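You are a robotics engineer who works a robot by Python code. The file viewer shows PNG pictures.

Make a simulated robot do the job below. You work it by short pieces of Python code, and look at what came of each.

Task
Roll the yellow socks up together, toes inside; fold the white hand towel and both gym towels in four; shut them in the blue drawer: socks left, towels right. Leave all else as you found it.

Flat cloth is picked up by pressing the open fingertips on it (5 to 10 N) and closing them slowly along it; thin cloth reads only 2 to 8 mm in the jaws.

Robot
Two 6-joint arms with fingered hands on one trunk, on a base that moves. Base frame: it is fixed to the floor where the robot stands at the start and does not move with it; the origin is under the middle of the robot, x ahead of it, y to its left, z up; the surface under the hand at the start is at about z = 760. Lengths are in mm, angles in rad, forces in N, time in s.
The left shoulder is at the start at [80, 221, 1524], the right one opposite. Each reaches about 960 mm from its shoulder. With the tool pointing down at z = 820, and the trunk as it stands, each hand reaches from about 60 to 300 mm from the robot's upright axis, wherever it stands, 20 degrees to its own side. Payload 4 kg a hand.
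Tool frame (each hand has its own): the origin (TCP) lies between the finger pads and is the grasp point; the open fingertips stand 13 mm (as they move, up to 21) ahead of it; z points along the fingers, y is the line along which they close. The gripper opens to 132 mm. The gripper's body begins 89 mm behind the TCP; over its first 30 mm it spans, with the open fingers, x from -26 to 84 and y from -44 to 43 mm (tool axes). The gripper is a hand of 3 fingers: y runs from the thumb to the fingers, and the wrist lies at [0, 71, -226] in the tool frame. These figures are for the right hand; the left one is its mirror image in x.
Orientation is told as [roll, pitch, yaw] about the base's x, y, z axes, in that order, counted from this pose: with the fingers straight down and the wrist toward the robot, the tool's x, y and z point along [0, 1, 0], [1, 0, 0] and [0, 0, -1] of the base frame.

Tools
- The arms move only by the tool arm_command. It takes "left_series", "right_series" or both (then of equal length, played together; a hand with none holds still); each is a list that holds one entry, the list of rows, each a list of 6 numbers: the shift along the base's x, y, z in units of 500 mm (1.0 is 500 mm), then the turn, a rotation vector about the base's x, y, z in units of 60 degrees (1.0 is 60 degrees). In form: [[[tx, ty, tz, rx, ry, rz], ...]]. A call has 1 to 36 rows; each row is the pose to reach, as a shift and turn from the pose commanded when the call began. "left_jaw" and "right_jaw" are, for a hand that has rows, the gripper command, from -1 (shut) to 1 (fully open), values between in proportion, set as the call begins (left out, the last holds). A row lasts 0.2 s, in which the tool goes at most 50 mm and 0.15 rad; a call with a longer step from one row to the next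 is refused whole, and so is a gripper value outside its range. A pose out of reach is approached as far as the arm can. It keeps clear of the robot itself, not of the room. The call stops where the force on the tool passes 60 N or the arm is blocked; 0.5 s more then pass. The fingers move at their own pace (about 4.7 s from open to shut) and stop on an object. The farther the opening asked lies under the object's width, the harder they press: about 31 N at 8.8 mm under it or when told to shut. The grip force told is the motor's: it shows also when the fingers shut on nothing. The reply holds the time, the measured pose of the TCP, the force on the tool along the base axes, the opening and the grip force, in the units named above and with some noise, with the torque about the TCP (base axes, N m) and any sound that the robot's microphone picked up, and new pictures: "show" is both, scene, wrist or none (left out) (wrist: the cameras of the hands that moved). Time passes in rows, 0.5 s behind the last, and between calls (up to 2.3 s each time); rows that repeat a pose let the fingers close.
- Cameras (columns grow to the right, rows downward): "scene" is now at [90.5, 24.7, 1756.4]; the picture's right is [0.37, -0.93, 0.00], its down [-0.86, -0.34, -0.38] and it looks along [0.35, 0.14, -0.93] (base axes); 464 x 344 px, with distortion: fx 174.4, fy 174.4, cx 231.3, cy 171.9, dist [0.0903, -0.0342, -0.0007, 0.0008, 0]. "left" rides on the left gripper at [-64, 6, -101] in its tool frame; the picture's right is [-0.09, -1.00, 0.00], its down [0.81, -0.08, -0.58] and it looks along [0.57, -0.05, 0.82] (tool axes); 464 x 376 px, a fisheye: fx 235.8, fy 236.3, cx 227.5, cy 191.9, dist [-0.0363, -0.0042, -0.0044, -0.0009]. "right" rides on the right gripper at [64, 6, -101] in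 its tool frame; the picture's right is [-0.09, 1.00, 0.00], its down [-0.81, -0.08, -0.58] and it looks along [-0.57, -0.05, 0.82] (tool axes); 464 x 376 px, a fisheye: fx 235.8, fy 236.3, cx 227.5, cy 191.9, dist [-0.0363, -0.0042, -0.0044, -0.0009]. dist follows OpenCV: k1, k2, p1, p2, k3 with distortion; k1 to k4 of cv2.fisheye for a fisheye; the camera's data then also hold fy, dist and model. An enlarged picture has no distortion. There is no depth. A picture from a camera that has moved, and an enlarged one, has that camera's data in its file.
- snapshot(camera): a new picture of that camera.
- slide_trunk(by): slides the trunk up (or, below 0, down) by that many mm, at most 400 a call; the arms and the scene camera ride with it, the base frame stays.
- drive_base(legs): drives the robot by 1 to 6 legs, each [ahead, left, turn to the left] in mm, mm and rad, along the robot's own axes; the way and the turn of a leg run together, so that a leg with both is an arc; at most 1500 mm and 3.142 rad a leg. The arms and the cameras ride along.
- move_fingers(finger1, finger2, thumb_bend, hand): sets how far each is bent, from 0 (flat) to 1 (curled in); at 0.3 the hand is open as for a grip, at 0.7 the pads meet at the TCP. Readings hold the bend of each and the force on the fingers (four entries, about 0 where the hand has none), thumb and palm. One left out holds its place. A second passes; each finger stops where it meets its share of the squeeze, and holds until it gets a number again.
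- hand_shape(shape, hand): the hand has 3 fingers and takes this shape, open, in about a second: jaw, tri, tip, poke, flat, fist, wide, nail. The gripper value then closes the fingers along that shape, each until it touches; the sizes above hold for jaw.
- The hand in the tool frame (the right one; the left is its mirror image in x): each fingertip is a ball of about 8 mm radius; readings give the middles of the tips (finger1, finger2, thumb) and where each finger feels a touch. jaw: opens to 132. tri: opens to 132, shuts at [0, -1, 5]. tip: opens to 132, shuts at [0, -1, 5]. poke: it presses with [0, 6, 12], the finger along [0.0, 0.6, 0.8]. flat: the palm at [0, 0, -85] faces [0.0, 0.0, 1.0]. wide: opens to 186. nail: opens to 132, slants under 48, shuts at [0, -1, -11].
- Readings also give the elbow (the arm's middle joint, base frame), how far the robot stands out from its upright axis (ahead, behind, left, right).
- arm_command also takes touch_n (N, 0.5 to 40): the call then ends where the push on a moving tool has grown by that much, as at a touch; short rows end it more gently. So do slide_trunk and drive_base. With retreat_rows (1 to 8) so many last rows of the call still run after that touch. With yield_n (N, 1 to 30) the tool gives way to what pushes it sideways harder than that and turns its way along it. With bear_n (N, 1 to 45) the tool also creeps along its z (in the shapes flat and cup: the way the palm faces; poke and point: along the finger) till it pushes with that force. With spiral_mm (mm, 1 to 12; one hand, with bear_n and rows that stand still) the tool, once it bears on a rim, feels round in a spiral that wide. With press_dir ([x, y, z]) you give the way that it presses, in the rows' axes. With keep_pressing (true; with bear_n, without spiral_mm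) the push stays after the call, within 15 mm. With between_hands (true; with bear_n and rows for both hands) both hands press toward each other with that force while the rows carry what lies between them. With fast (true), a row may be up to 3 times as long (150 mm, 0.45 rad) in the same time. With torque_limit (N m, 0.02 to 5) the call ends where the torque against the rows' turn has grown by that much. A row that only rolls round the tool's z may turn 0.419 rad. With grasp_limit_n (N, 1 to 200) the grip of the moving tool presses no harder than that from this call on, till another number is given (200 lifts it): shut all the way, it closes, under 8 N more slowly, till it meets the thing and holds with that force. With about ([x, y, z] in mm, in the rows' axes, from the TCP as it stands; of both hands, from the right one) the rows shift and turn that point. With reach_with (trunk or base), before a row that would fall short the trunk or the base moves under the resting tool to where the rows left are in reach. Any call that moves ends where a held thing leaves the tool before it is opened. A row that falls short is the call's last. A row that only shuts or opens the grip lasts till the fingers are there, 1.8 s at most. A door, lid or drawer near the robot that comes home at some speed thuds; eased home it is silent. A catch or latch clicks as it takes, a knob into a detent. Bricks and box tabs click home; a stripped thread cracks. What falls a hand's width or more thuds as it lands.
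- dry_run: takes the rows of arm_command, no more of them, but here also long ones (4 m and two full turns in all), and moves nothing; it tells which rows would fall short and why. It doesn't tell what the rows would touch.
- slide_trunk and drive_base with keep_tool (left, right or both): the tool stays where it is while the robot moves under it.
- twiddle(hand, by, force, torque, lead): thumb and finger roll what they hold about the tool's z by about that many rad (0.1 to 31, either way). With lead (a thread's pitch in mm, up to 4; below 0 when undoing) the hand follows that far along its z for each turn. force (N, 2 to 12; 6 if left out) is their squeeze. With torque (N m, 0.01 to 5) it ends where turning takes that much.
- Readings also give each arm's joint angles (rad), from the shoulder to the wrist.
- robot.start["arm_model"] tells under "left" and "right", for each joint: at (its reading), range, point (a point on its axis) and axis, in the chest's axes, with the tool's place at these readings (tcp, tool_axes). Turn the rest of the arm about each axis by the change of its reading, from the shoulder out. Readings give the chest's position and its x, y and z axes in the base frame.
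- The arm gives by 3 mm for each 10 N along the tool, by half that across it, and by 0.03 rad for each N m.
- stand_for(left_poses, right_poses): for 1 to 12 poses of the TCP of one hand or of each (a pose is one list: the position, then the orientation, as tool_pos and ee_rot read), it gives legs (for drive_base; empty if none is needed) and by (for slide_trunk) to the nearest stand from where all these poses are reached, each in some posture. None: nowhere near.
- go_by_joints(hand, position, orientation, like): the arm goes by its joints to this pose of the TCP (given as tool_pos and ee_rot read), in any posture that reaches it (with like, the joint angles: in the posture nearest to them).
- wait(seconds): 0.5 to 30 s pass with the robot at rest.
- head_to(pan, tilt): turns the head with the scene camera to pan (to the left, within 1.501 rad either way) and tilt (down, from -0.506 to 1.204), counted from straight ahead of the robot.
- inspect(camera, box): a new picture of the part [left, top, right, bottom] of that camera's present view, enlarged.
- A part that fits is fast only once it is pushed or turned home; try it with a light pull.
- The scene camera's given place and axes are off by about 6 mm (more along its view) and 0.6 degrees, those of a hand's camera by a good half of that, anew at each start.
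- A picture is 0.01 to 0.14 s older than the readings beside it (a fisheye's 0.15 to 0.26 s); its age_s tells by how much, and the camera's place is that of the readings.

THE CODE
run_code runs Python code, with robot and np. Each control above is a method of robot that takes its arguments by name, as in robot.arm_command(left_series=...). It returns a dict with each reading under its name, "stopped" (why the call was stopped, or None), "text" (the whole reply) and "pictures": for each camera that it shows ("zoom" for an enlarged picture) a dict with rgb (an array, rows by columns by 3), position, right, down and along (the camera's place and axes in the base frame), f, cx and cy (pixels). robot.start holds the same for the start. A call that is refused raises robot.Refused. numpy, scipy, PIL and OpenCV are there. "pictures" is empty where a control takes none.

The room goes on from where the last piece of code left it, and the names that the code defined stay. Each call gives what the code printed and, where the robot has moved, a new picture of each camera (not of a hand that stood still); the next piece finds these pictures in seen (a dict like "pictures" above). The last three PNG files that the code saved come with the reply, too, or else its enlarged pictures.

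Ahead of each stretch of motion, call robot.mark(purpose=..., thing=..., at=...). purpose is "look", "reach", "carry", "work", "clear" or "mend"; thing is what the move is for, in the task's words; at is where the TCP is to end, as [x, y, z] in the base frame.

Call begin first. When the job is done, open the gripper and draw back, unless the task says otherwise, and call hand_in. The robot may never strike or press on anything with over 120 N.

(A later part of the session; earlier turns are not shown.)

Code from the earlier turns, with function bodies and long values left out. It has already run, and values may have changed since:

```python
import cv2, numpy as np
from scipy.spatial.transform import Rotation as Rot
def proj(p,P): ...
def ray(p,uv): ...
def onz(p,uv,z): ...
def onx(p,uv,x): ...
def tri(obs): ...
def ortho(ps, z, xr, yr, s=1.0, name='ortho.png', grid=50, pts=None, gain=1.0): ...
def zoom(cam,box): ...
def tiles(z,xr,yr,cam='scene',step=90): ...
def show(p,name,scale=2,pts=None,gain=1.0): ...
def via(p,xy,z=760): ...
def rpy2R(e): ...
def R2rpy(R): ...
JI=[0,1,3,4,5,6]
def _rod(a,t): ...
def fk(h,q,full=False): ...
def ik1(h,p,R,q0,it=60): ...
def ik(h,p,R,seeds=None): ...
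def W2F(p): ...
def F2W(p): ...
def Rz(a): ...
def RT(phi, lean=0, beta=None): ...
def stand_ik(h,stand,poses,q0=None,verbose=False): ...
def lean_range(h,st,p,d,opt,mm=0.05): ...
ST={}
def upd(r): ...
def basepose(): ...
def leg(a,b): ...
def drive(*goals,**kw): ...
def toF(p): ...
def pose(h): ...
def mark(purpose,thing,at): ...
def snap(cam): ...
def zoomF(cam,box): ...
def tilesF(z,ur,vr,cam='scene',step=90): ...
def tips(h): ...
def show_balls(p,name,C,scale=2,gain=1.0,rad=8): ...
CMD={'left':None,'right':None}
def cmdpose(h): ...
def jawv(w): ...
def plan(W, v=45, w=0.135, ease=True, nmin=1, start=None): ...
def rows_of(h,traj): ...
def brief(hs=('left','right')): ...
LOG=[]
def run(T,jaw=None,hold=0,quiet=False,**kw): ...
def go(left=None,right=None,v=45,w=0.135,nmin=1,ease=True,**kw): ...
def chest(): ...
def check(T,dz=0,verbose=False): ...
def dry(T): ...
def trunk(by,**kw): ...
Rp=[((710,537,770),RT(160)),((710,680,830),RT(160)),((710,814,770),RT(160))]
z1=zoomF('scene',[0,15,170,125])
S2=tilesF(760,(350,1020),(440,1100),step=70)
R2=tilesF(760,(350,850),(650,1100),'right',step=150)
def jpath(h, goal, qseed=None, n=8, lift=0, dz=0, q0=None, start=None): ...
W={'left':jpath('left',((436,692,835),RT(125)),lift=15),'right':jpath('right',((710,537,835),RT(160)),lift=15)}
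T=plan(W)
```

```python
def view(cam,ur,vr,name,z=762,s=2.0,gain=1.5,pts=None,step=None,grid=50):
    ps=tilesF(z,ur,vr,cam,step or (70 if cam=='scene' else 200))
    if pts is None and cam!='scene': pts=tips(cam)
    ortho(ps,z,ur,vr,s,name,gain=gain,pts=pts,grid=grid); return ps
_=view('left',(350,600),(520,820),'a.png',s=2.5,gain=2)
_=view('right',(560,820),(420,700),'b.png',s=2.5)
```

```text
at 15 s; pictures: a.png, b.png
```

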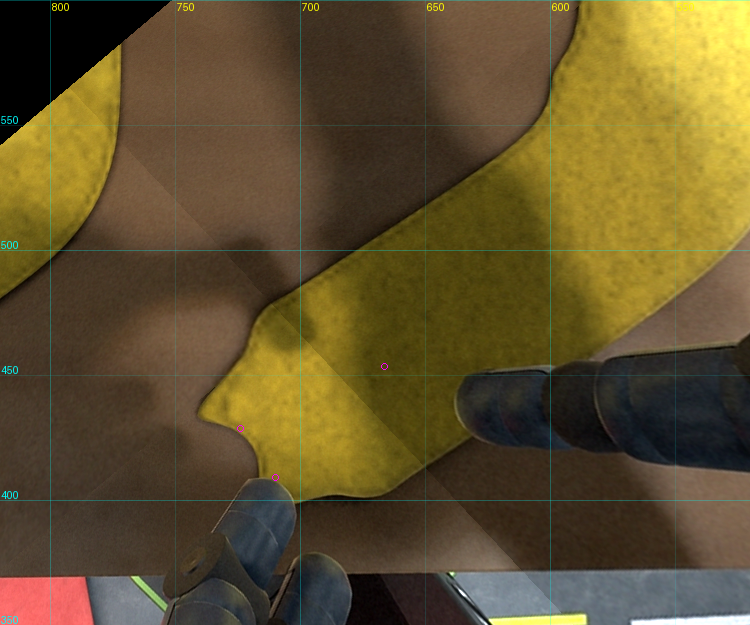

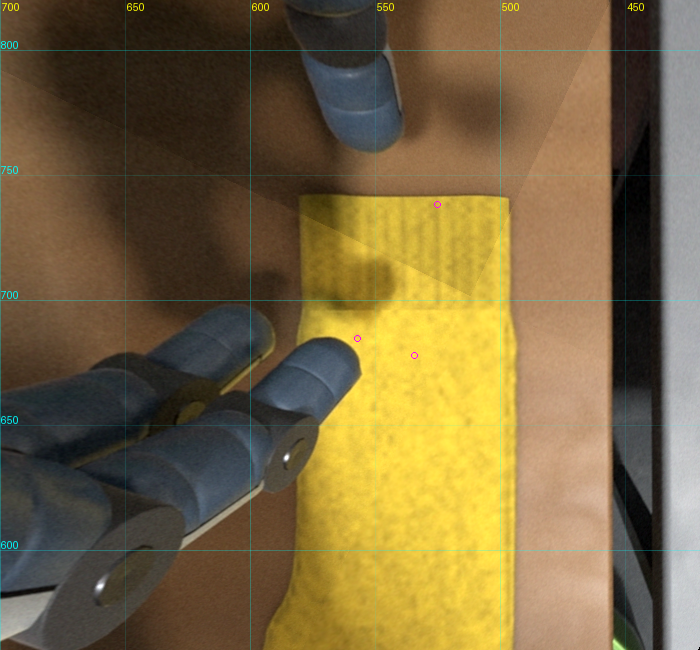

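```python
def still(hs,n,**kw):
    return run({h:[cmdpose(h)]*n for h in hs},**kw)
mark('reach','yellow socks',(442,685,775))
r=go(left=[((442,685,781),RT(125))],right=[((702,538,781),RT(160))],v=30,quiet=True)
r=still(['left','right'],5,bear_n=7)
print(r['text'])
```

```text
note: ["left joints allow a turn about the tool's z of: [1.047, -0.524]", "right joints allow a turn about the tool's z of: [1.222, -0.175]"]
  note: ['left_mean force: [-0.61, 0.0, 4.83]', 'right_mean force: [0.05, 0.41, 4.2]', "left joints allow a turn about the tool's z of: [1.047, -0.524]", "right joints allow a turn about the tool's z of: [1.222, -0.175]"]
  left p [442.  685.2 775.6] y [-0.57  0.82 -0.  ] z [ 0.01  0.   -1.  ] F [-1.8  0.3  9. ] w 45.6 g 0.1 tipz [770.2 770.7 771.7] ff [0.0, 0.0, 0.0, 0.0, 0.0, 0.0] q [-1.    0.05  1.81  0.47 -1.34  2.4 ]
  right p [702.  538.  776.5] y [-0.94  0.34 -0.01] z [ 0.01  0.   -1.  ] F [0.5 0.5 6.9] w 44.0 g 0.0 tipz [770.9 771.2 772.7] ff [0.0, 0.0, 0.0, 0.1, 0.0, 0.1] q [ 0.63 -0.17  2.05 -0.33 -1.25 -2.63]
t: 17.9
left_tool_pos: [303.1, 756.9, 775.6]
left_ee_rot: [-0.005, 0.002, 2.375]
left_force: [-1.8, 0.0, 9.0]
left_mean force: [-0.61, 0.0, 4.83]
left_ft_torque: [-0.02, -0.03, 0.02]
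left_gripper_width: 45.6
left_grasp_force: 0.1
left_shape: jaw
left_bend: [0.56, 0.56, 0.56]
left_finger forces: [0.0, 0.0, 0.0, 0.0, 0.0, 0.0]
left_fingertips: [[-12.8, 30.9, 5.4], [11.3, 30.8, 4.8], [0.2, -30.7, 4.0]]
left_joint angles: [-0.995, 0.054, 0.0, 1.812, 0.466, -1.34, 2.402]
left_elbow: [-87.9, 809.0, 938.0]
right_tool_pos: [586.4, 662.1, 776.5]
right_ee_rot: [-0.005, 0.007, 2.986]
right_force: [0.4, 0.6, 6.9]
right_mean force: [0.05, 0.41, 4.2]
right_ft_torque: [-0.02, 0.13, -0.02]
right_gripper_width: 44.0
right_grasp_force: 0.0
right_shape: jaw
right_bend: [0.57, 0.57, 0.57]
right_finger forces: [0.0, 0.0, 0.0, 0.1, 0.0, 0.1]
right_fingertips: [[12.2, 29.2, 5.3], [-11.6, 30.6, 5.1], [0.2, -30.9, 4.0]]
right_joint angles: [0.634, -0.169, 0.0, 2.049, -0.333, -1.255, -2.632]
right_elbow: [198.0, 556.0, 934.0]
left joints allow a turn about the tool's z of: [1.047, -0.524]
right joints allow a turn about the tool's z of: [1.222, -0.175]
trunk travel left (down, up): [-563.0, 277.0]
robot x, y, heading: [-6.7, 618.9, 0.987]
stands out: [410.0, 290.0, 320.0, 540.0]
chest position: [-5.6, 620.8, 1310.3]
chest axes: [[0.5532, 0.8331, -0.0003], [-0.8331, 0.5532, 0.0001], [0.0003, 0.0002, 1.0]]
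head pan, tilt: [0.379, 1.182]
at 18 s; pictures: scene, right, left
```

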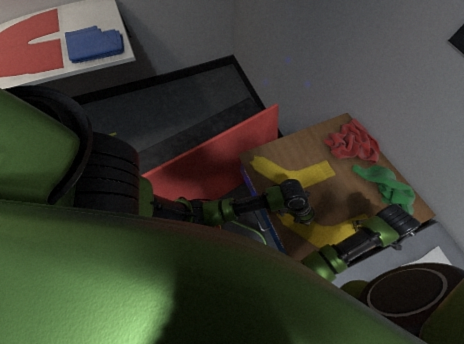

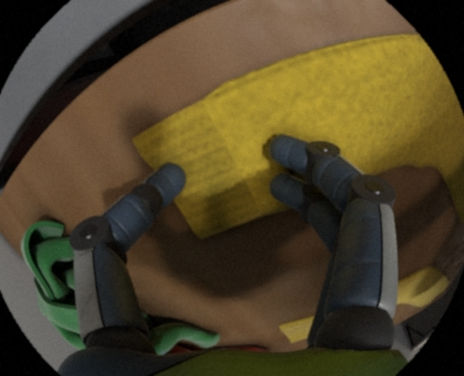

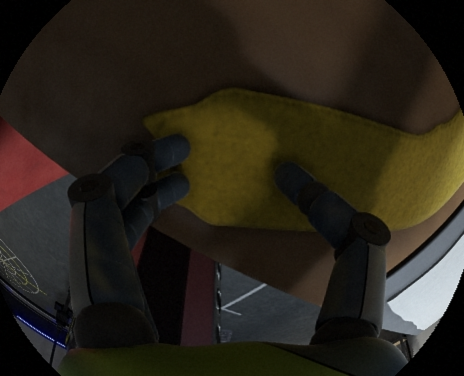

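```python
def run(T,jaw=None,hold=0,quiet=False,**kw):
    hs=list(T); T={h:T[h]+[T[h][-1]]*hold for h in hs}; N=len(T[hs[0]]); k=0
    nch=int(np.ceil(N/36)); ch=int(np.ceil(N/nch))
    while k<N:
        a={h+'_series':[rows_of(h,T[h][k:k+ch])] for h in hs}
        if jaw and k==0:
            for h in jaw: a[h+'_jaw']=jawv(jaw[h])
        r=upd(robot.arm_command(**a,**kw)); LOG.append(r['text'])
        for h in hs:
            last=T[h][min(N,k+ch)-1]
            CMD[h]=None if (r['stopped'] or 'bear_n' in kw or 'yield_n' in kw or np.linalg.norm(pose(h)[0]-last[0])>8) else last
        extra=[l for l in r['text'].split('\n') if l.split(':')[0] not in robot.start and not l.startswith('at ') and 'allow a turn' not in l]
        if extra: print('  note:',extra)
        if r['stopped']: print('  STOPPED',r['stopped']); break
        k+=ch
    if not quiet: brief(hs)
    return r
mark('work','yellow socks',(442,685,775))
r=still(['left','right'],9,bear_n=7,jaw={'left':0,'right':0})
print(ST['left_fingertips'],ST['right_fingertips'])
show(zoomF('left',[120,60,360,260]),'a.png',1.5,gain=2); show(zoomF('right',[110,60,350,260]),'b.png',1.5,gain=1.5)
```

```text
note: ['left_mean force: [1.65, -1.16, 6.03]', 'right_mean force: [-2.25, 1.68, 6.89]']
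  left p [442.9 684.6 774.4] y [-0.58  0.82 -0.  ] z [ 0.01  0.   -1.  ] F [ 2.3 -0.8  6.9] w 3.6 g 31.3 tipz [771.  771.6 772.3] ff [0.0, 0.0, 0.0, 0.0, 0.0, 0.0] q [-1.    0.05  1.81  0.47 -1.33  2.4 ]
  right p [701.5 538.5 776.5] y [-0.94  0.34 -0.  ] z [ 0.01  0.   -1.  ] F [-2.   2.1  7.2] w 0.0 g 31.2 tipz [771.4 771.2 773.6] ff [0.0, 0.0, 0.0, 0.1, 0.0, 0.1] q [ 0.63 -0.17  2.05 -0.33 -1.26 -2.63]
[[-11.5, 0.0, 3.5], [11.4, -0.3, 2.7], [-0.1, -13.7, 2.2]] [[11.8, 6.3, 5.0], [-11.7, 7.8, 5.3], [-0.4, -5.0, 2.9]]
at 23 s; pictures: scene, right, left, a.png, b.png
```

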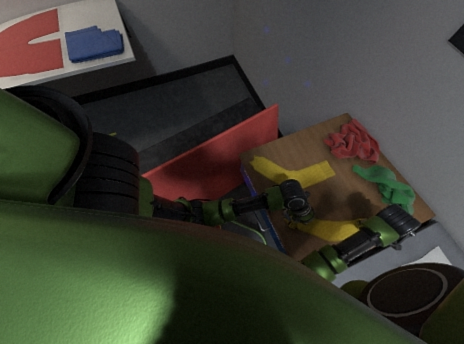

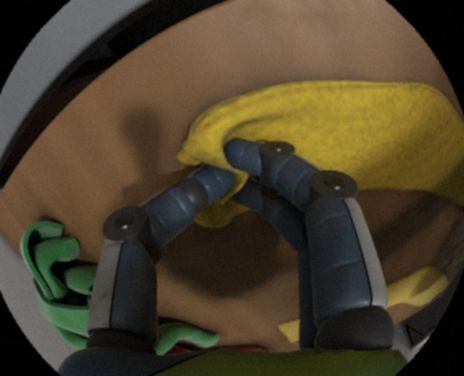

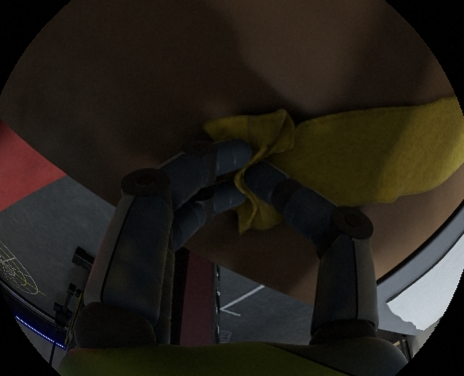

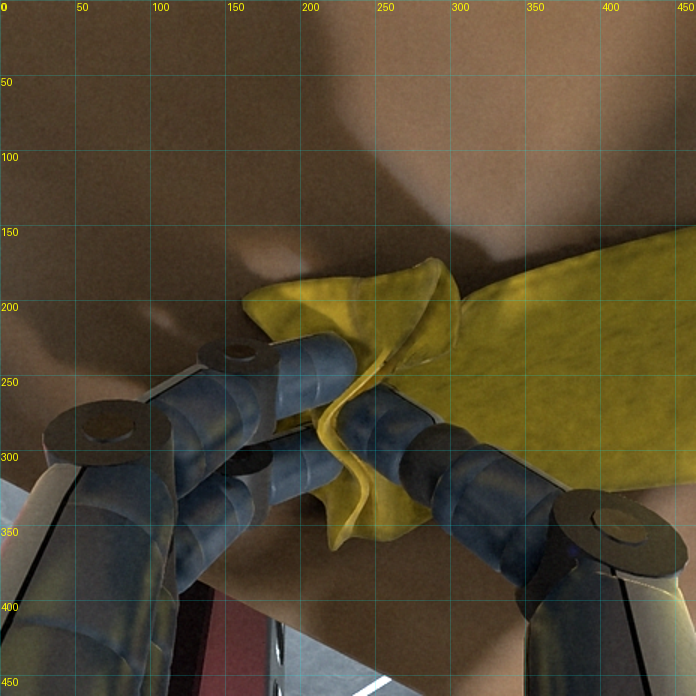

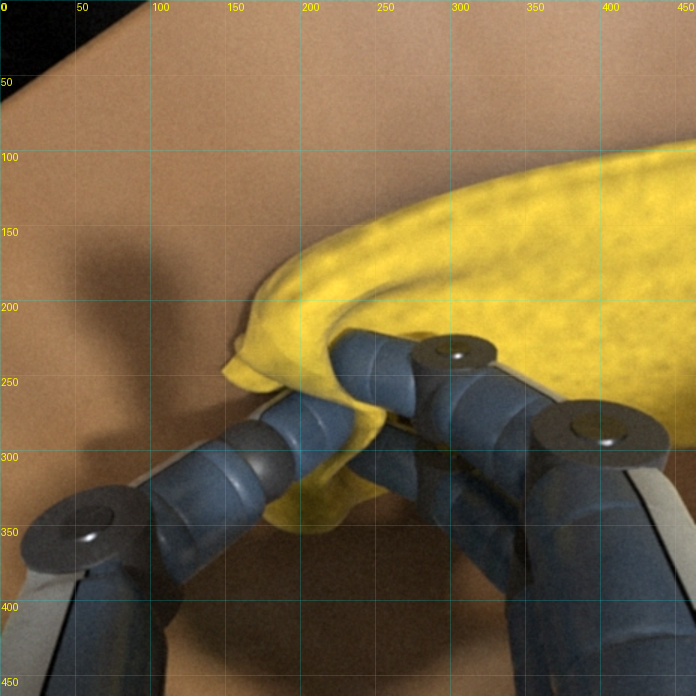

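```python
mark('carry','yellow socks',(456,944,780))
r=go(left=[((452,680,815),None),((456,760,845),None),((456,915,825),None)],right=[((688,552,815),None),((682,638,845),None),((682,793,825),None)],v=30)
S3=view('scene',(350,820),(600,1070),'a.png',s=1.8)
```

```text
left p [455.3 915.9 823.6] y [-0.57  0.82  0.  ] z [ 0.  0. -1.] F [-0.2 -0.2  0. ] w 3.4 g 30.9 tipz [820.4 820.9 821.4] ff [0.0, 0.0, 0.0, 0.1, 0.0, 0.0] q [-0.44  0.17  1.82  0.68 -1.73  2.03]
  right p [682.3 793.2 824.3] y [-0.94  0.34 -0.  ] z [ 0.  0. -1.] F [-0.4  0.1  0.3] w 0.0 g 31.0 tipz [819.9 819.  821.4] ff [0.0, 0.1, 0.1, 0.0, 0.1, 0.1] q [-0.02  0.14  1.86 -0.63 -1.65 -2.14]
at 27 s; pictures: scene, right, left, a.png
```

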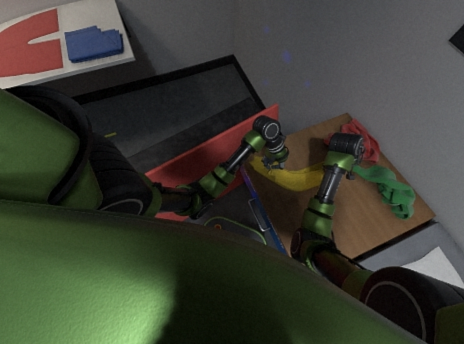

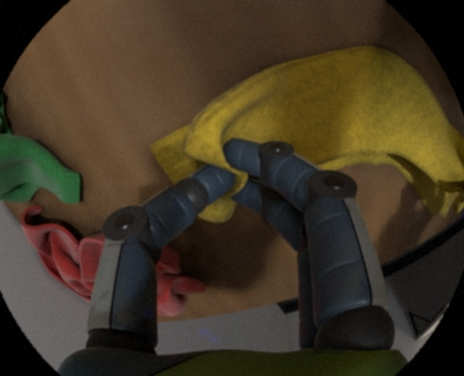

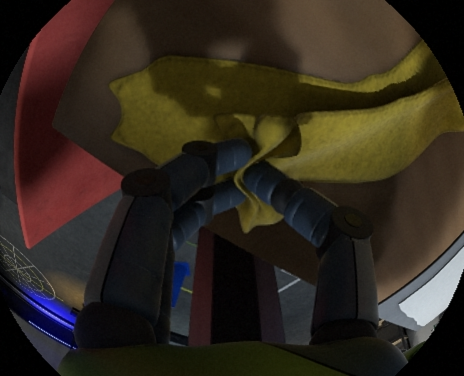

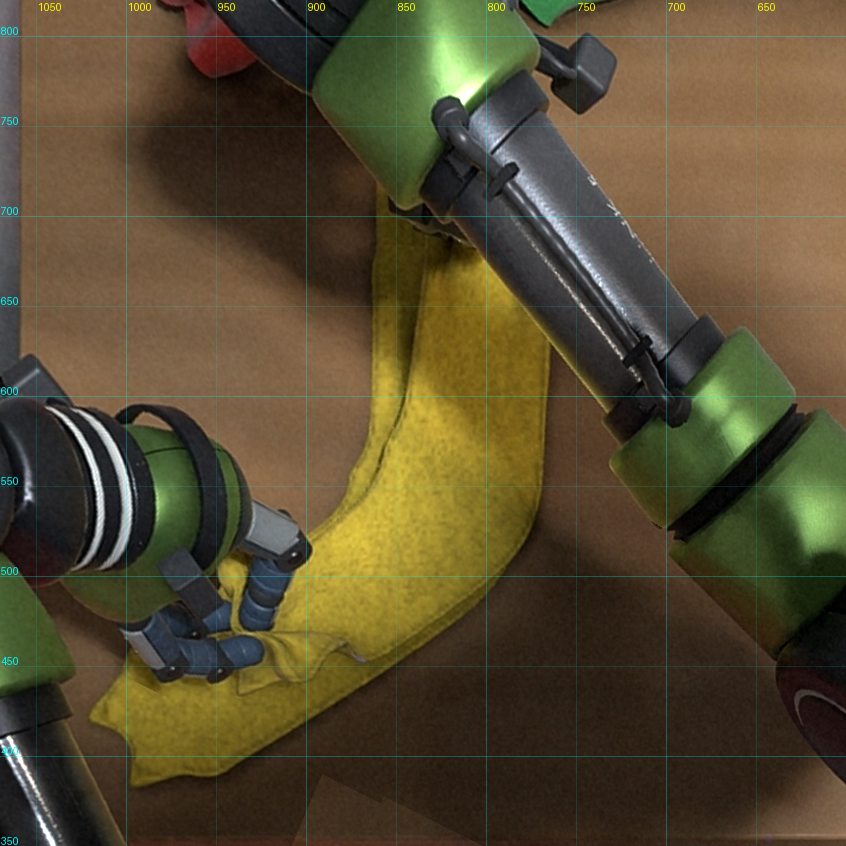

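```python
r=go(left=[((454,945,780),None)],right=[((685,821,781),None)],v=20)
mark('clear','yellow socks',(454,945,830))
r=still(['left','right'],7,jaw={'left':42,'right':42})
_=view('left',(360,620),(780,1060),'a.png',s=2.5,gain=2.2,z=765)
_=view('right',(520,800),(700,950),'b.png',s=2.5,z=765)
```

```text
left p [453.7 945.  778.6] y [-0.57  0.82  0.  ] z [ 0.  0. -1.] F [-0.  -0.6  0.8] w 3.4 g 31.0 tipz [775.4 775.9 776.4] ff [0.0, 0.0, 0.0, 0.0, 0.0, 0.0] q [-0.37  0.16  1.69  0.68 -1.66  1.89]
  right p [685.8 820.4 780.7] y [-0.94  0.34 -0.  ] z [ 0.  0. -1.] F [-0.6 -0.5  1.6] w 0.0 g 31.0 tipz [776.3 775.4 777.8] ff [0.1, 0.0, 0.1, 0.0, 0.0, 0.1] q [-0.06  0.17  1.68 -0.64 -1.56 -2.03]
  note: ['left_mean force: [-0.13, -0.26, 0.64]', 'right_mean force: [-0.33, -0.17, 0.83]']
  left p [453.6 945.1 778.3] y [-0.57  0.82  0.  ] z [ 0.  0. -1.] F [-0.2 -0.2  0.7] w 31.1 g 1.1 tipz [773.3 773.6 774.4] ff [0.0, 0.0, 0.0, 0.1, 0.0, 0.1] q [-0.37  0.16  1.69  0.68 -1.66  1.89]
  right p [685.9 820.6 780.3] y [-0.94  0.34 -0.  ] z [ 0.  0. -1.] F [-0.1 -0.2  0.7] w 33.2 g 1.0 tipz [774.2 775.5 776. ] ff [0.0, 0.0, 0.0, 0.1, 0.0, 0.0] q [-0.06  0.17  1.68 -0.64 -1.56 -2.03]
at 30 s; pictures: scene, right, left, a.png, b.png
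```

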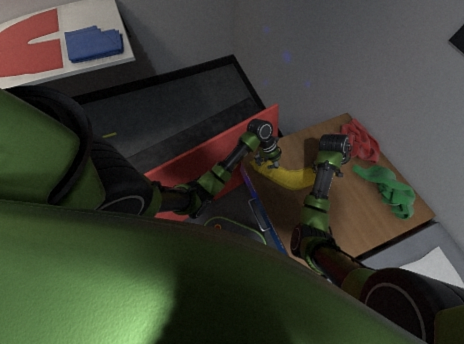

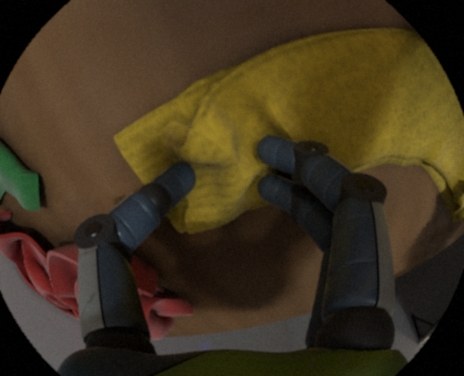

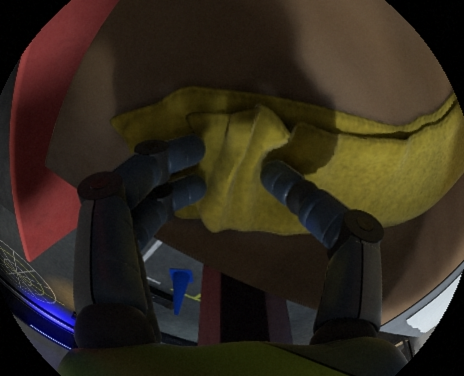

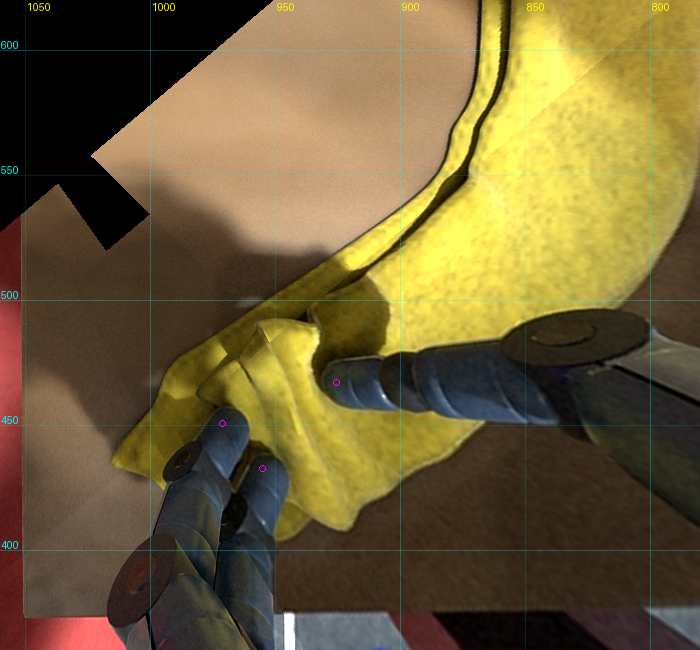

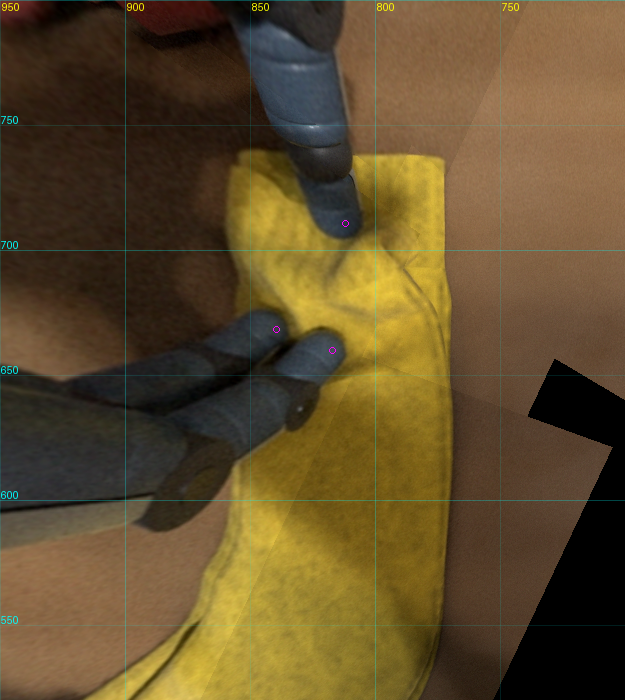

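```python
r=go(left=[((450,950,805),None),((432,975,830),None)],right=[((690,818,810),None),((720,740,860),None)],v=30,jaw={'left':50,'right':55})
_=view('left',(360,620),(780,1060),'a.png',s=2.5,gain=2.2,z=765)
_=view('right',(480,800),(700,1000),'b.png',s=2.2,z=765)
_=view('scene',(350,820),(700,1070),'c.png',s=1.8)
```

```text
left p [431.3 975.3 828.1] y [-0.57  0.82  0.  ] z [ 0.  0. -1.] F [-0.1 -0.4 -0.5] w 50.8 g 0.0 tipz [823.3 823.6 824. ] ff [0.0, 0.1, 0.0, 0.0, 0.0, 0.0] q [-0.29  0.18  1.82  0.72 -1.82  1.92]
  right p [720.8 739.7 859. ] y [-0.94  0.34 -0.  ] z [ 0.  0. -1.] F [-0.2  0.7  0.2] w 55.4 g 0.1 tipz [853.5 853.9 854.8] ff [0.1, 0.0, 0.0, 0.0, 0.0, 0.0] q [ 0.14  0.16  1.94 -0.57 -1.65 -2.32]
at 32 s; pictures: scene, right, left, a.png, b.png, c.png
```

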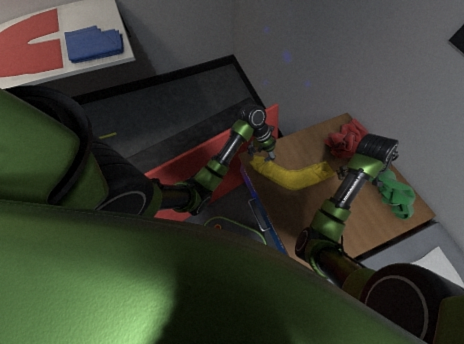

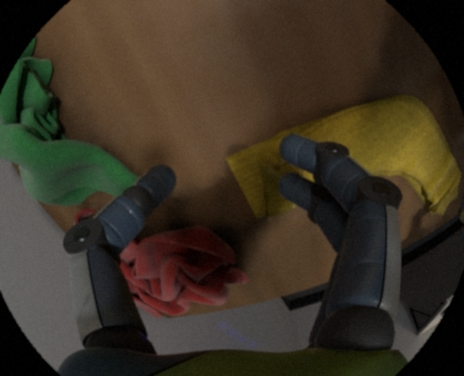

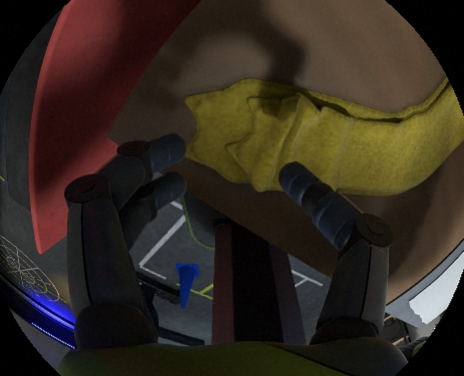

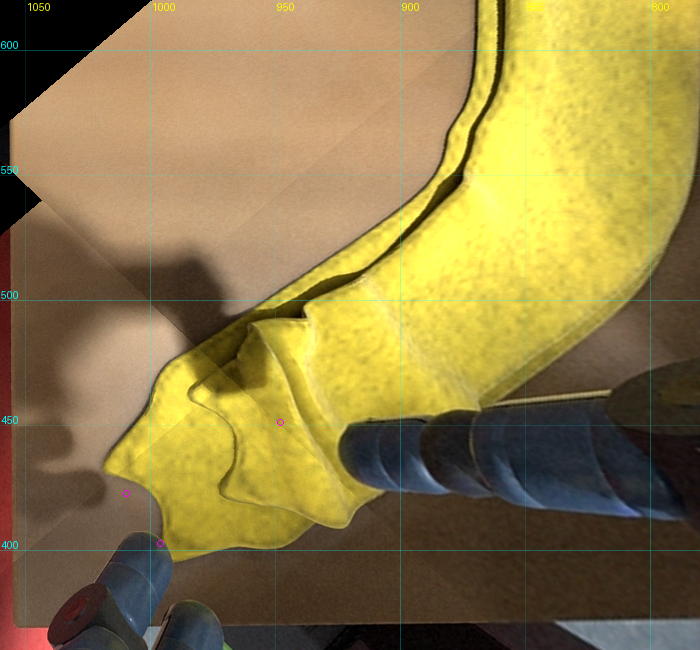

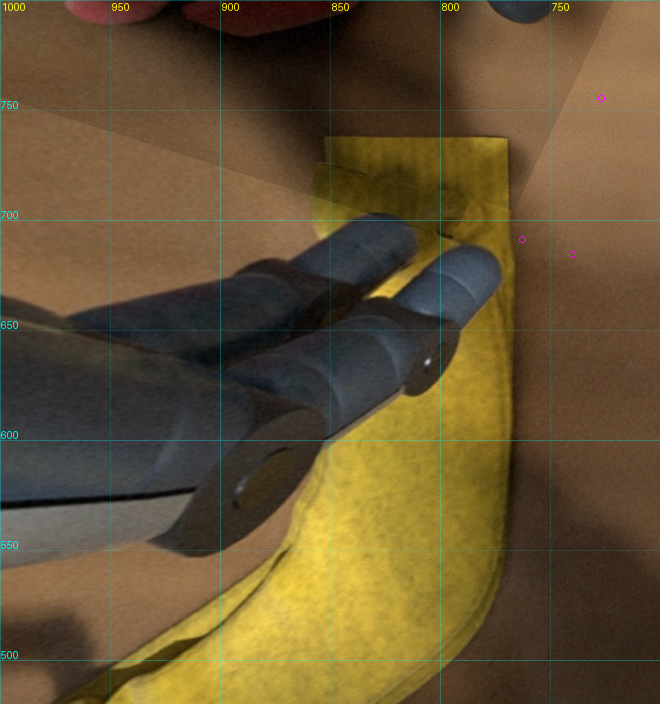

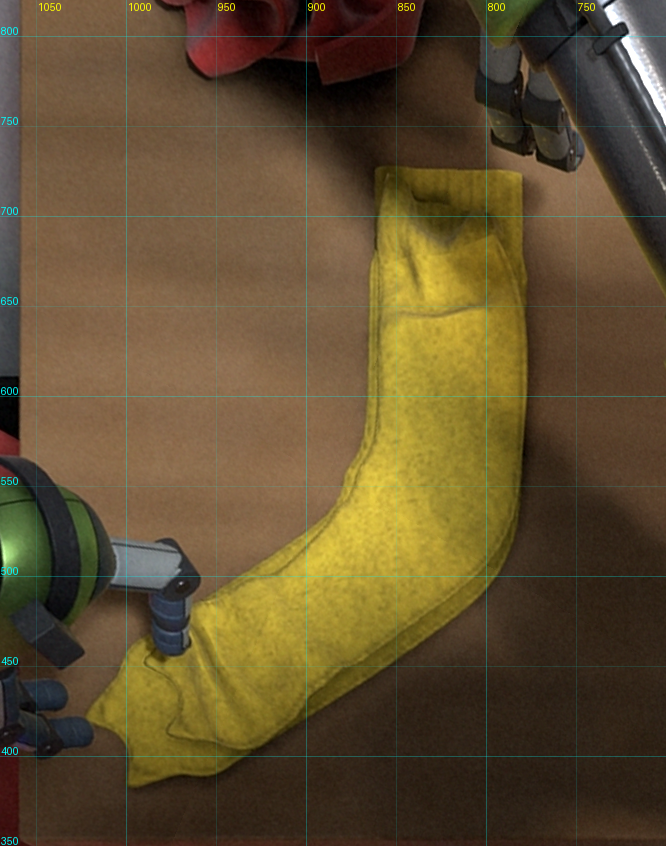

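```python
Lc=snap('left'); p,R=pose('left')
def intool(cam,uv,x,h='left'):
    p,R=pose(h); o=(cam['position']-p)@R; d=ray(cam,uv)@R; t=(x-o[0])/d[:,0]; return o+d*t[:,None]
zt=zoomF('left',[250,130,420,360]); show(zt,'a.png',2,gain=3)
zf=zoomF('left',[40,110,220,360]); show(zf,'b.png',2,gain=3)
print('thumb',intool(Lc,[[292,177]],0),intool(Lc,[[372,230]],-9),intool(Lc,[[392,240],[388,320]],0))
print('finger',intool(Lc,[[172,147]],-12),intool(Lc,[[133,150],[88,188]],-21),intool(Lc,[[67,200],[75,320]],-12))
print(ST['left_fingertips'])
```

```text
thumb [[  0.   -35.53   9.17]] [[ -9.   -58.66 -42.89]] [[  0.   -79.74 -40.66]
 [  0.   -55.4  -81.07]]
finger [[-12.    31.64   9.83]] [[-21.    44.16 -14.12]
 [-21.    51.01 -44.07]] [[-12.    66.16 -41.16]
 [-12.    39.79 -86.35]]
[[-12.6, 32.8, 4.9], [12.0, 33.2, 4.5], [-0.1, -33.9, 4.0]]
at 32 s; pictures: a.png, b.png
```

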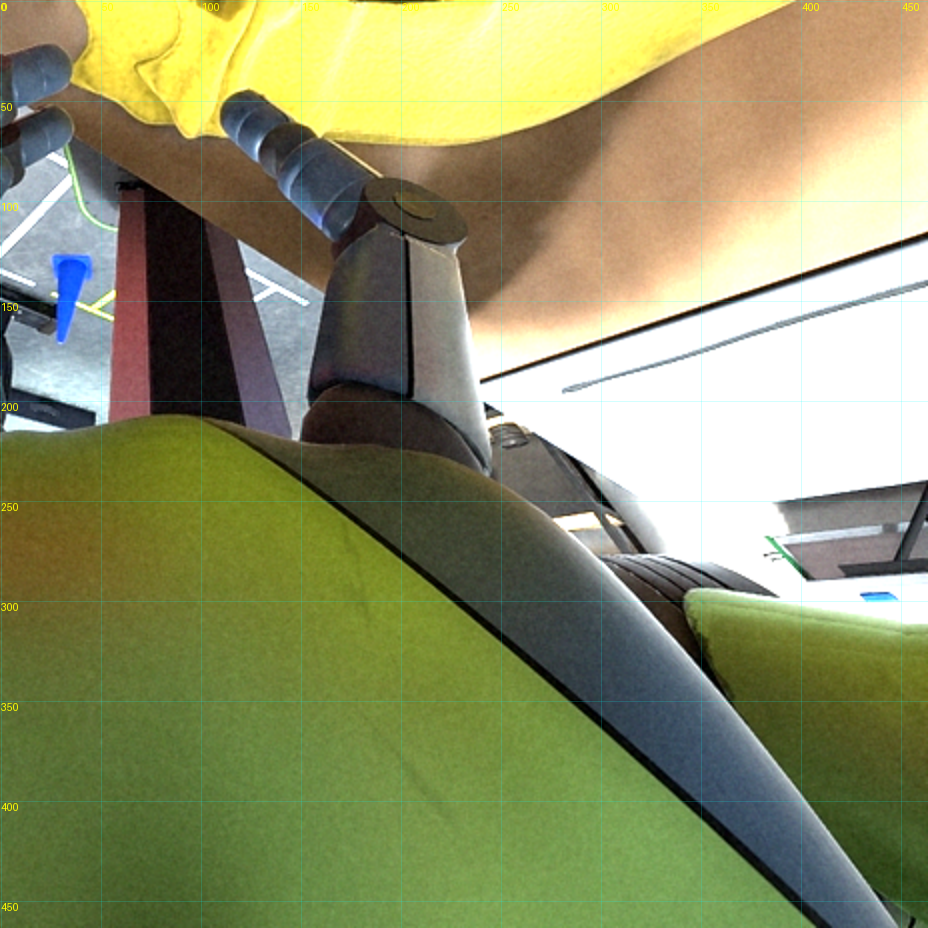

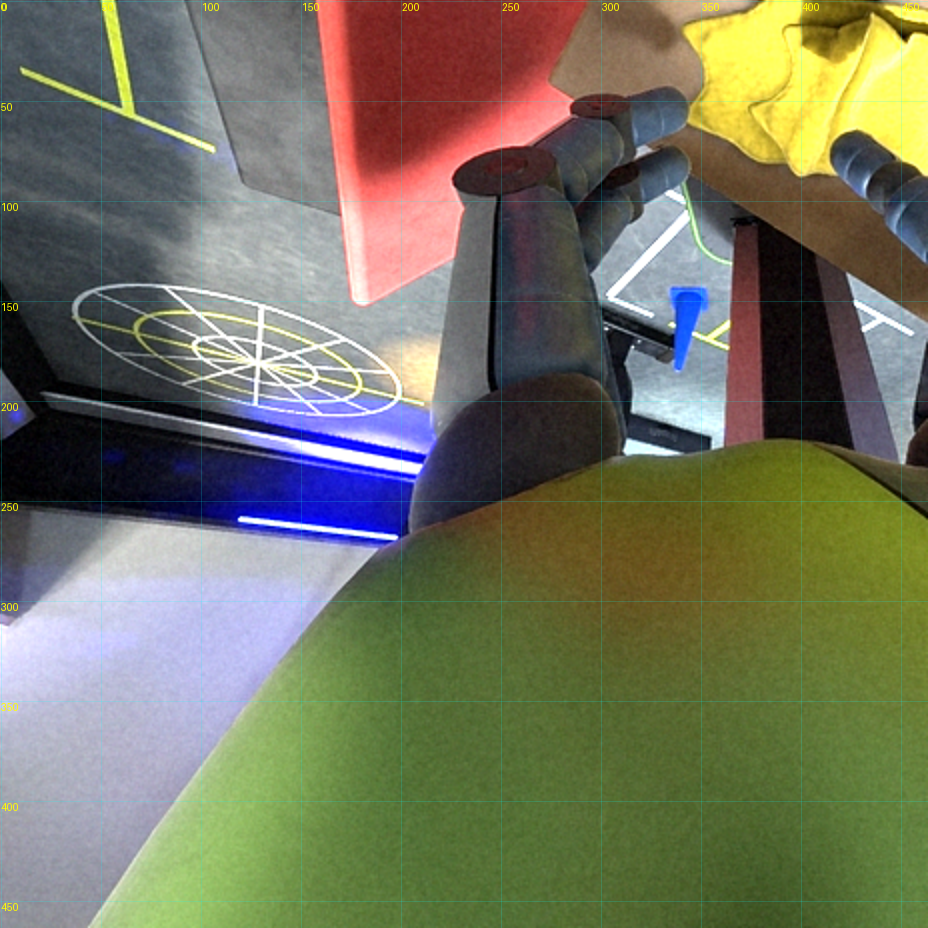

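```python
def dvec(d): return np.array([np.cos(np.radians(d)),np.sin(np.radians(d)),0])
def low(a,w):
    a=np.radians(abs(a)); return max(5*np.cos(a)+(w/2+8)*np.sin(a)+8,-42*np.cos(a)+(40+.27*w)*np.sin(a)+12,-89*np.cos(a)+46*np.sin(a))
mark('reach','yellow socks',(437,972,777))
r=go(left=[((437,972,783),RT(125))],v=20,jaw={'left':40},quiet=True)
r=still(['left'],5,bear_n=7)
mark('work','yellow socks',(437,972,777))
r=still(['left'],8,bear_n=7,jaw={'left':0})
show(zoomF('left',[120,60,380,260]),'a.png',1.8,gain=2.2)
```

```text
note: ['left_mean force: [-0.05, -0.16, 3.3]', 'right_mean force: [-0.26, 0.83, -0.01]']
  left p [437.4 971.8 777.7] y [-0.57  0.82 -0.  ] z [ 0. -0. -1.] F [-0.1  0.   5.5] w 39.1 g 0.1 tipz [772.6 772.1 773.7] ff [0.0, 0.0, 0.1, 0.0, 0.0, 0.0] q [-0.3   0.16  1.69  0.7  -1.71  1.83]
  note: ['left_mean force: [0.49, -0.28, 5.08]', 'right_mean force: [-0.3, 0.82, -0.06]']
  left p [437.2 971.9 774.8] y [-0.57  0.82  0.  ] z [ 0.  0. -1.] F [-0.1 -0.2  6.9] w 3.2 g 30.2 tipz [773.7 770.8 773.6] ff [0.1, 0.0, 0.1, 0.1, 0.1, 0.0] q [-0.3   0.16  1.68  0.7  -1.71  1.83]
at 38 s; pictures: scene, left, a.png
```

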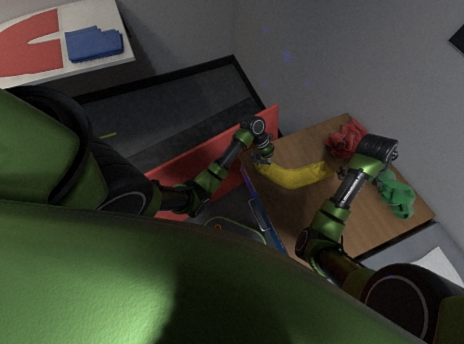

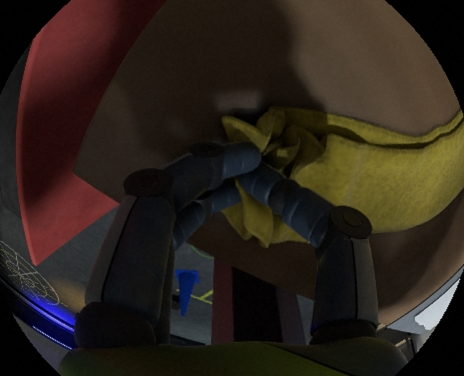

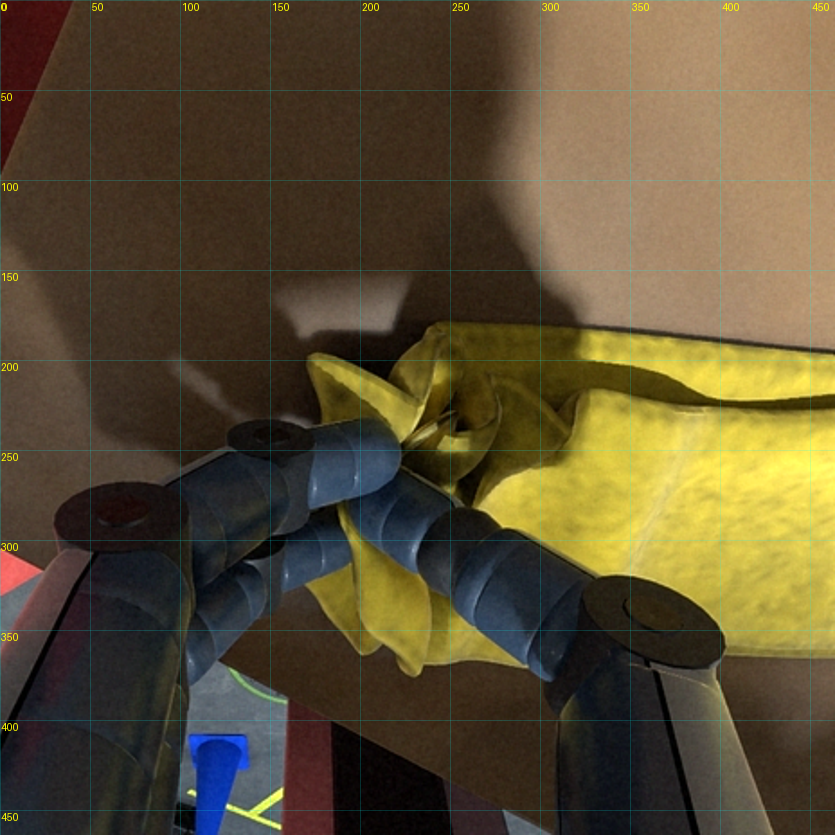

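```python
d=-55; p0=np.array([437,972,0.])
def P(s,z,base=None,dd=None): return (p0 if base is None else np.array([base[0],base[1],0.]))+s*dvec(d if dd is None else dd)+[0,0,z]
r=go(left=[(P(2,792),RT(125,12,d)),(P(18,808),RT(125,35,d))],v=20)
show(zoomF('left',[110,40,400,280]),'a.png',1.8,gain=2.2)
show(zoomF('scene',[235,135,305,195]),'b.png',1.8,gain=1.6)
```

```text
left p [446.9 957.2 807.2] y [-0.47  0.67  0.58] z [-0.33  0.47 -0.82] F [-2.   2.2 -1.3] w 2.7 g 31.5 tipz [802.4 803.8 799.5] ff [0.0, 0.0, 0.0, 0.0, 0.0, 0.0] q [-0.64  0.29  1.6   0.08 -1.85  2.05]
at 40 s; pictures: scene, left, a.png, b.png
```

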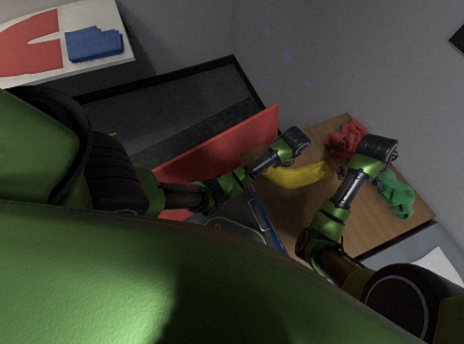

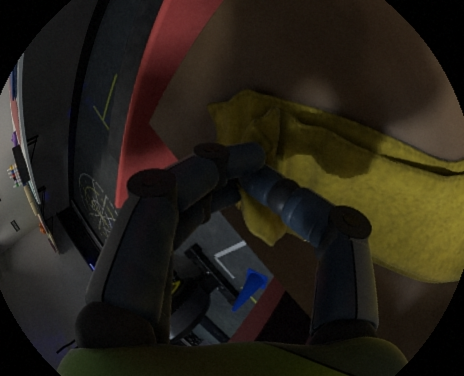

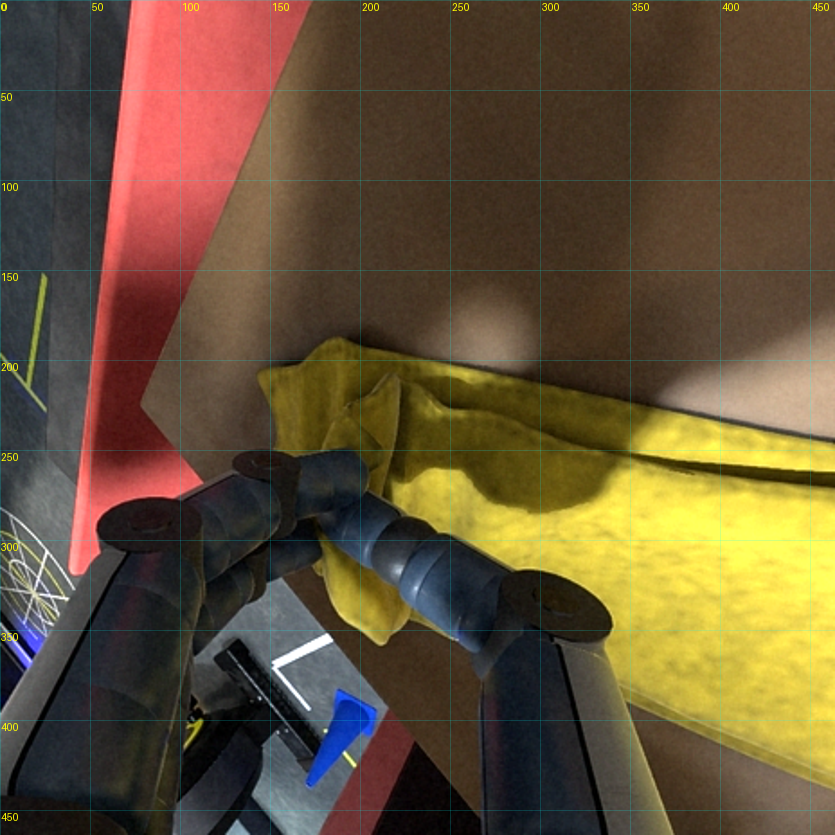

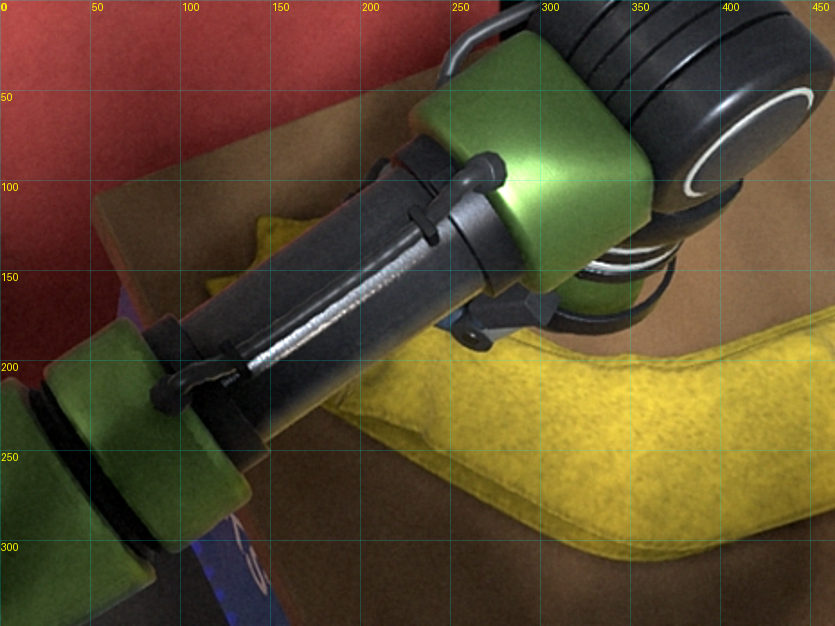

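```python
def look_at(cam,pt,half,name,scale=1.8,gain=1.8):
    p=snap(cam); uv=proj(p,np.array(pt,float)); h,w=p['rgb'].shape[:2]
    z=zoomF(cam,[max(0,uv[0]-half),max(0,uv[1]-half*.8),min(w,uv[0]+half),min(h,uv[1]+half*.8)]); show(z,name,scale,gain=gain); return z
z=look_at('right',(447,957,790),45,'a.png',gain=2.2)
z=look_at('left',(447,957,790),70,'b.png',gain=3)
_=view('left',(360,560),(850,1060),'c.png',s=3.5,gain=2.6,z=763)
```

```text
at 40 s; pictures: a.png, b.png, c.png
```

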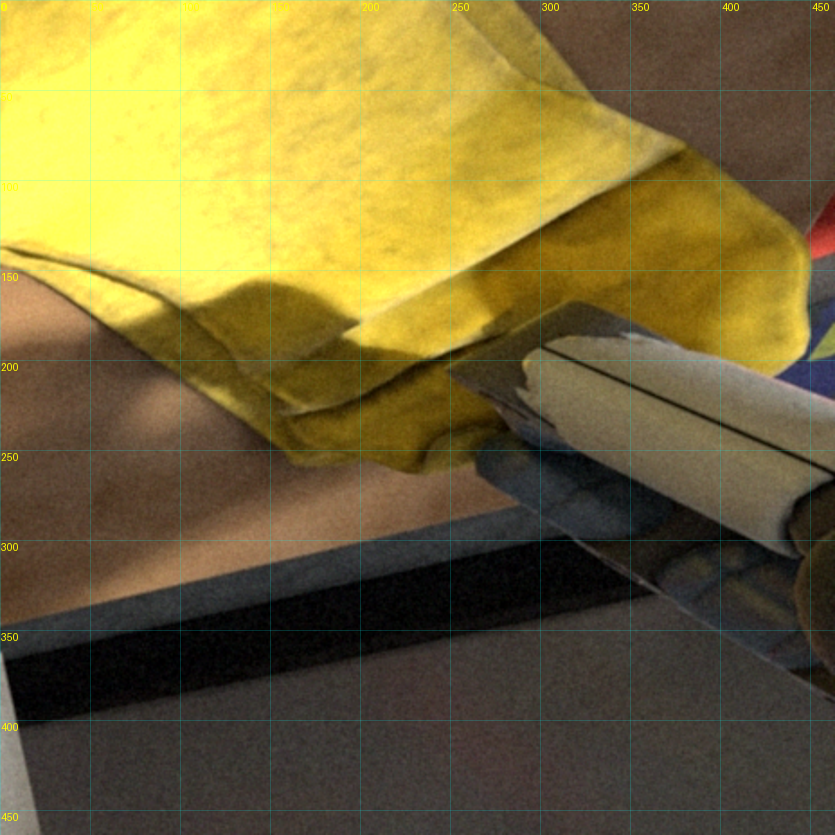

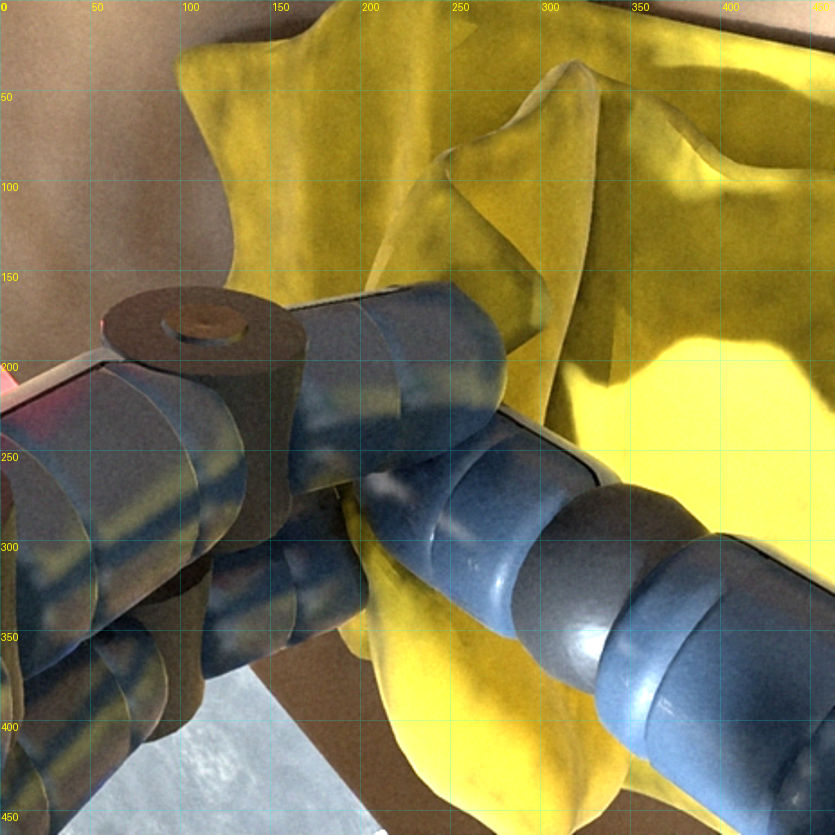

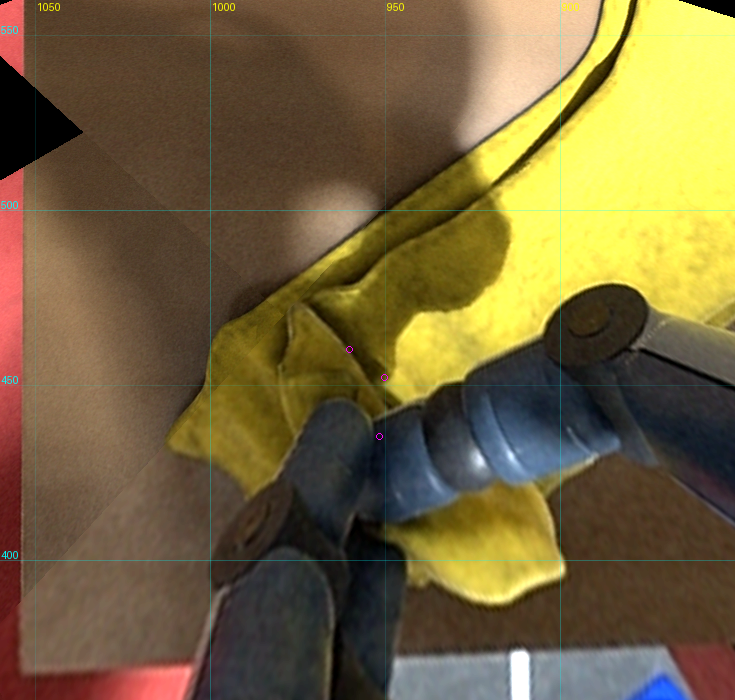

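```python
p0=np.array([414,1005,0.])
print(ST['left_fingertips'])
r=go(left=[(P(78,800),RT(125,45,d)),(P(90,787),RT(125,48,d))],v=20)
mark('clear','yellow socks',P(100,830))
r=still(['left'],3,jaw={'left':24},quiet=True)
r=go(left=[(P(108,808),RT(125,45,d)),(P(85,835),RT(125,22,d)),(P(35,825),RT(125))],v=25,jaw={'left':36})
_=view('left',(360,580),(820,1060),'a.png',s=3.2,gain=2.4,z=765)
z=look_at('right',(455,945,770),40,'b.png',gain=1.6)
```

```text
[[-12.5, -7.1, 0.8], [12.6, -0.3, 4.0], [-0.1, -11.7, 1.2]]
  left p [465.2 931.4 786.2] y [-0.38  0.54  0.75] z [-0.43  0.61 -0.66] F [-2.8  2.3 -0.8] w 2.7 g 31.5 tipz [780.3 784.5 777.5] ff [0.0, 0.0, 0.0, 0.0, 0.0, 0.1] q [-0.78  0.39  1.32 -0.12 -1.8   2.15]
  note: ['left_mean force: [-3.98, 2.33, 2.9]', 'right_mean force: [-0.3, 0.8, -0.1]']
  left p [433.4 977.  823.8] y [-0.57  0.82  0.  ] z [-0.01 -0.   -1.  ] F [-0.1 -0.5  0.2] w 35.7 g 0.0 tipz [817.7 819.3 819.5] ff [0.1, 0.0, 0.0, 0.0, 0.1, 0.0] q [-0.29  0.19  1.79  0.72 -1.83  1.92]
at 46 s; pictures: scene, left, a.png, b.png
```

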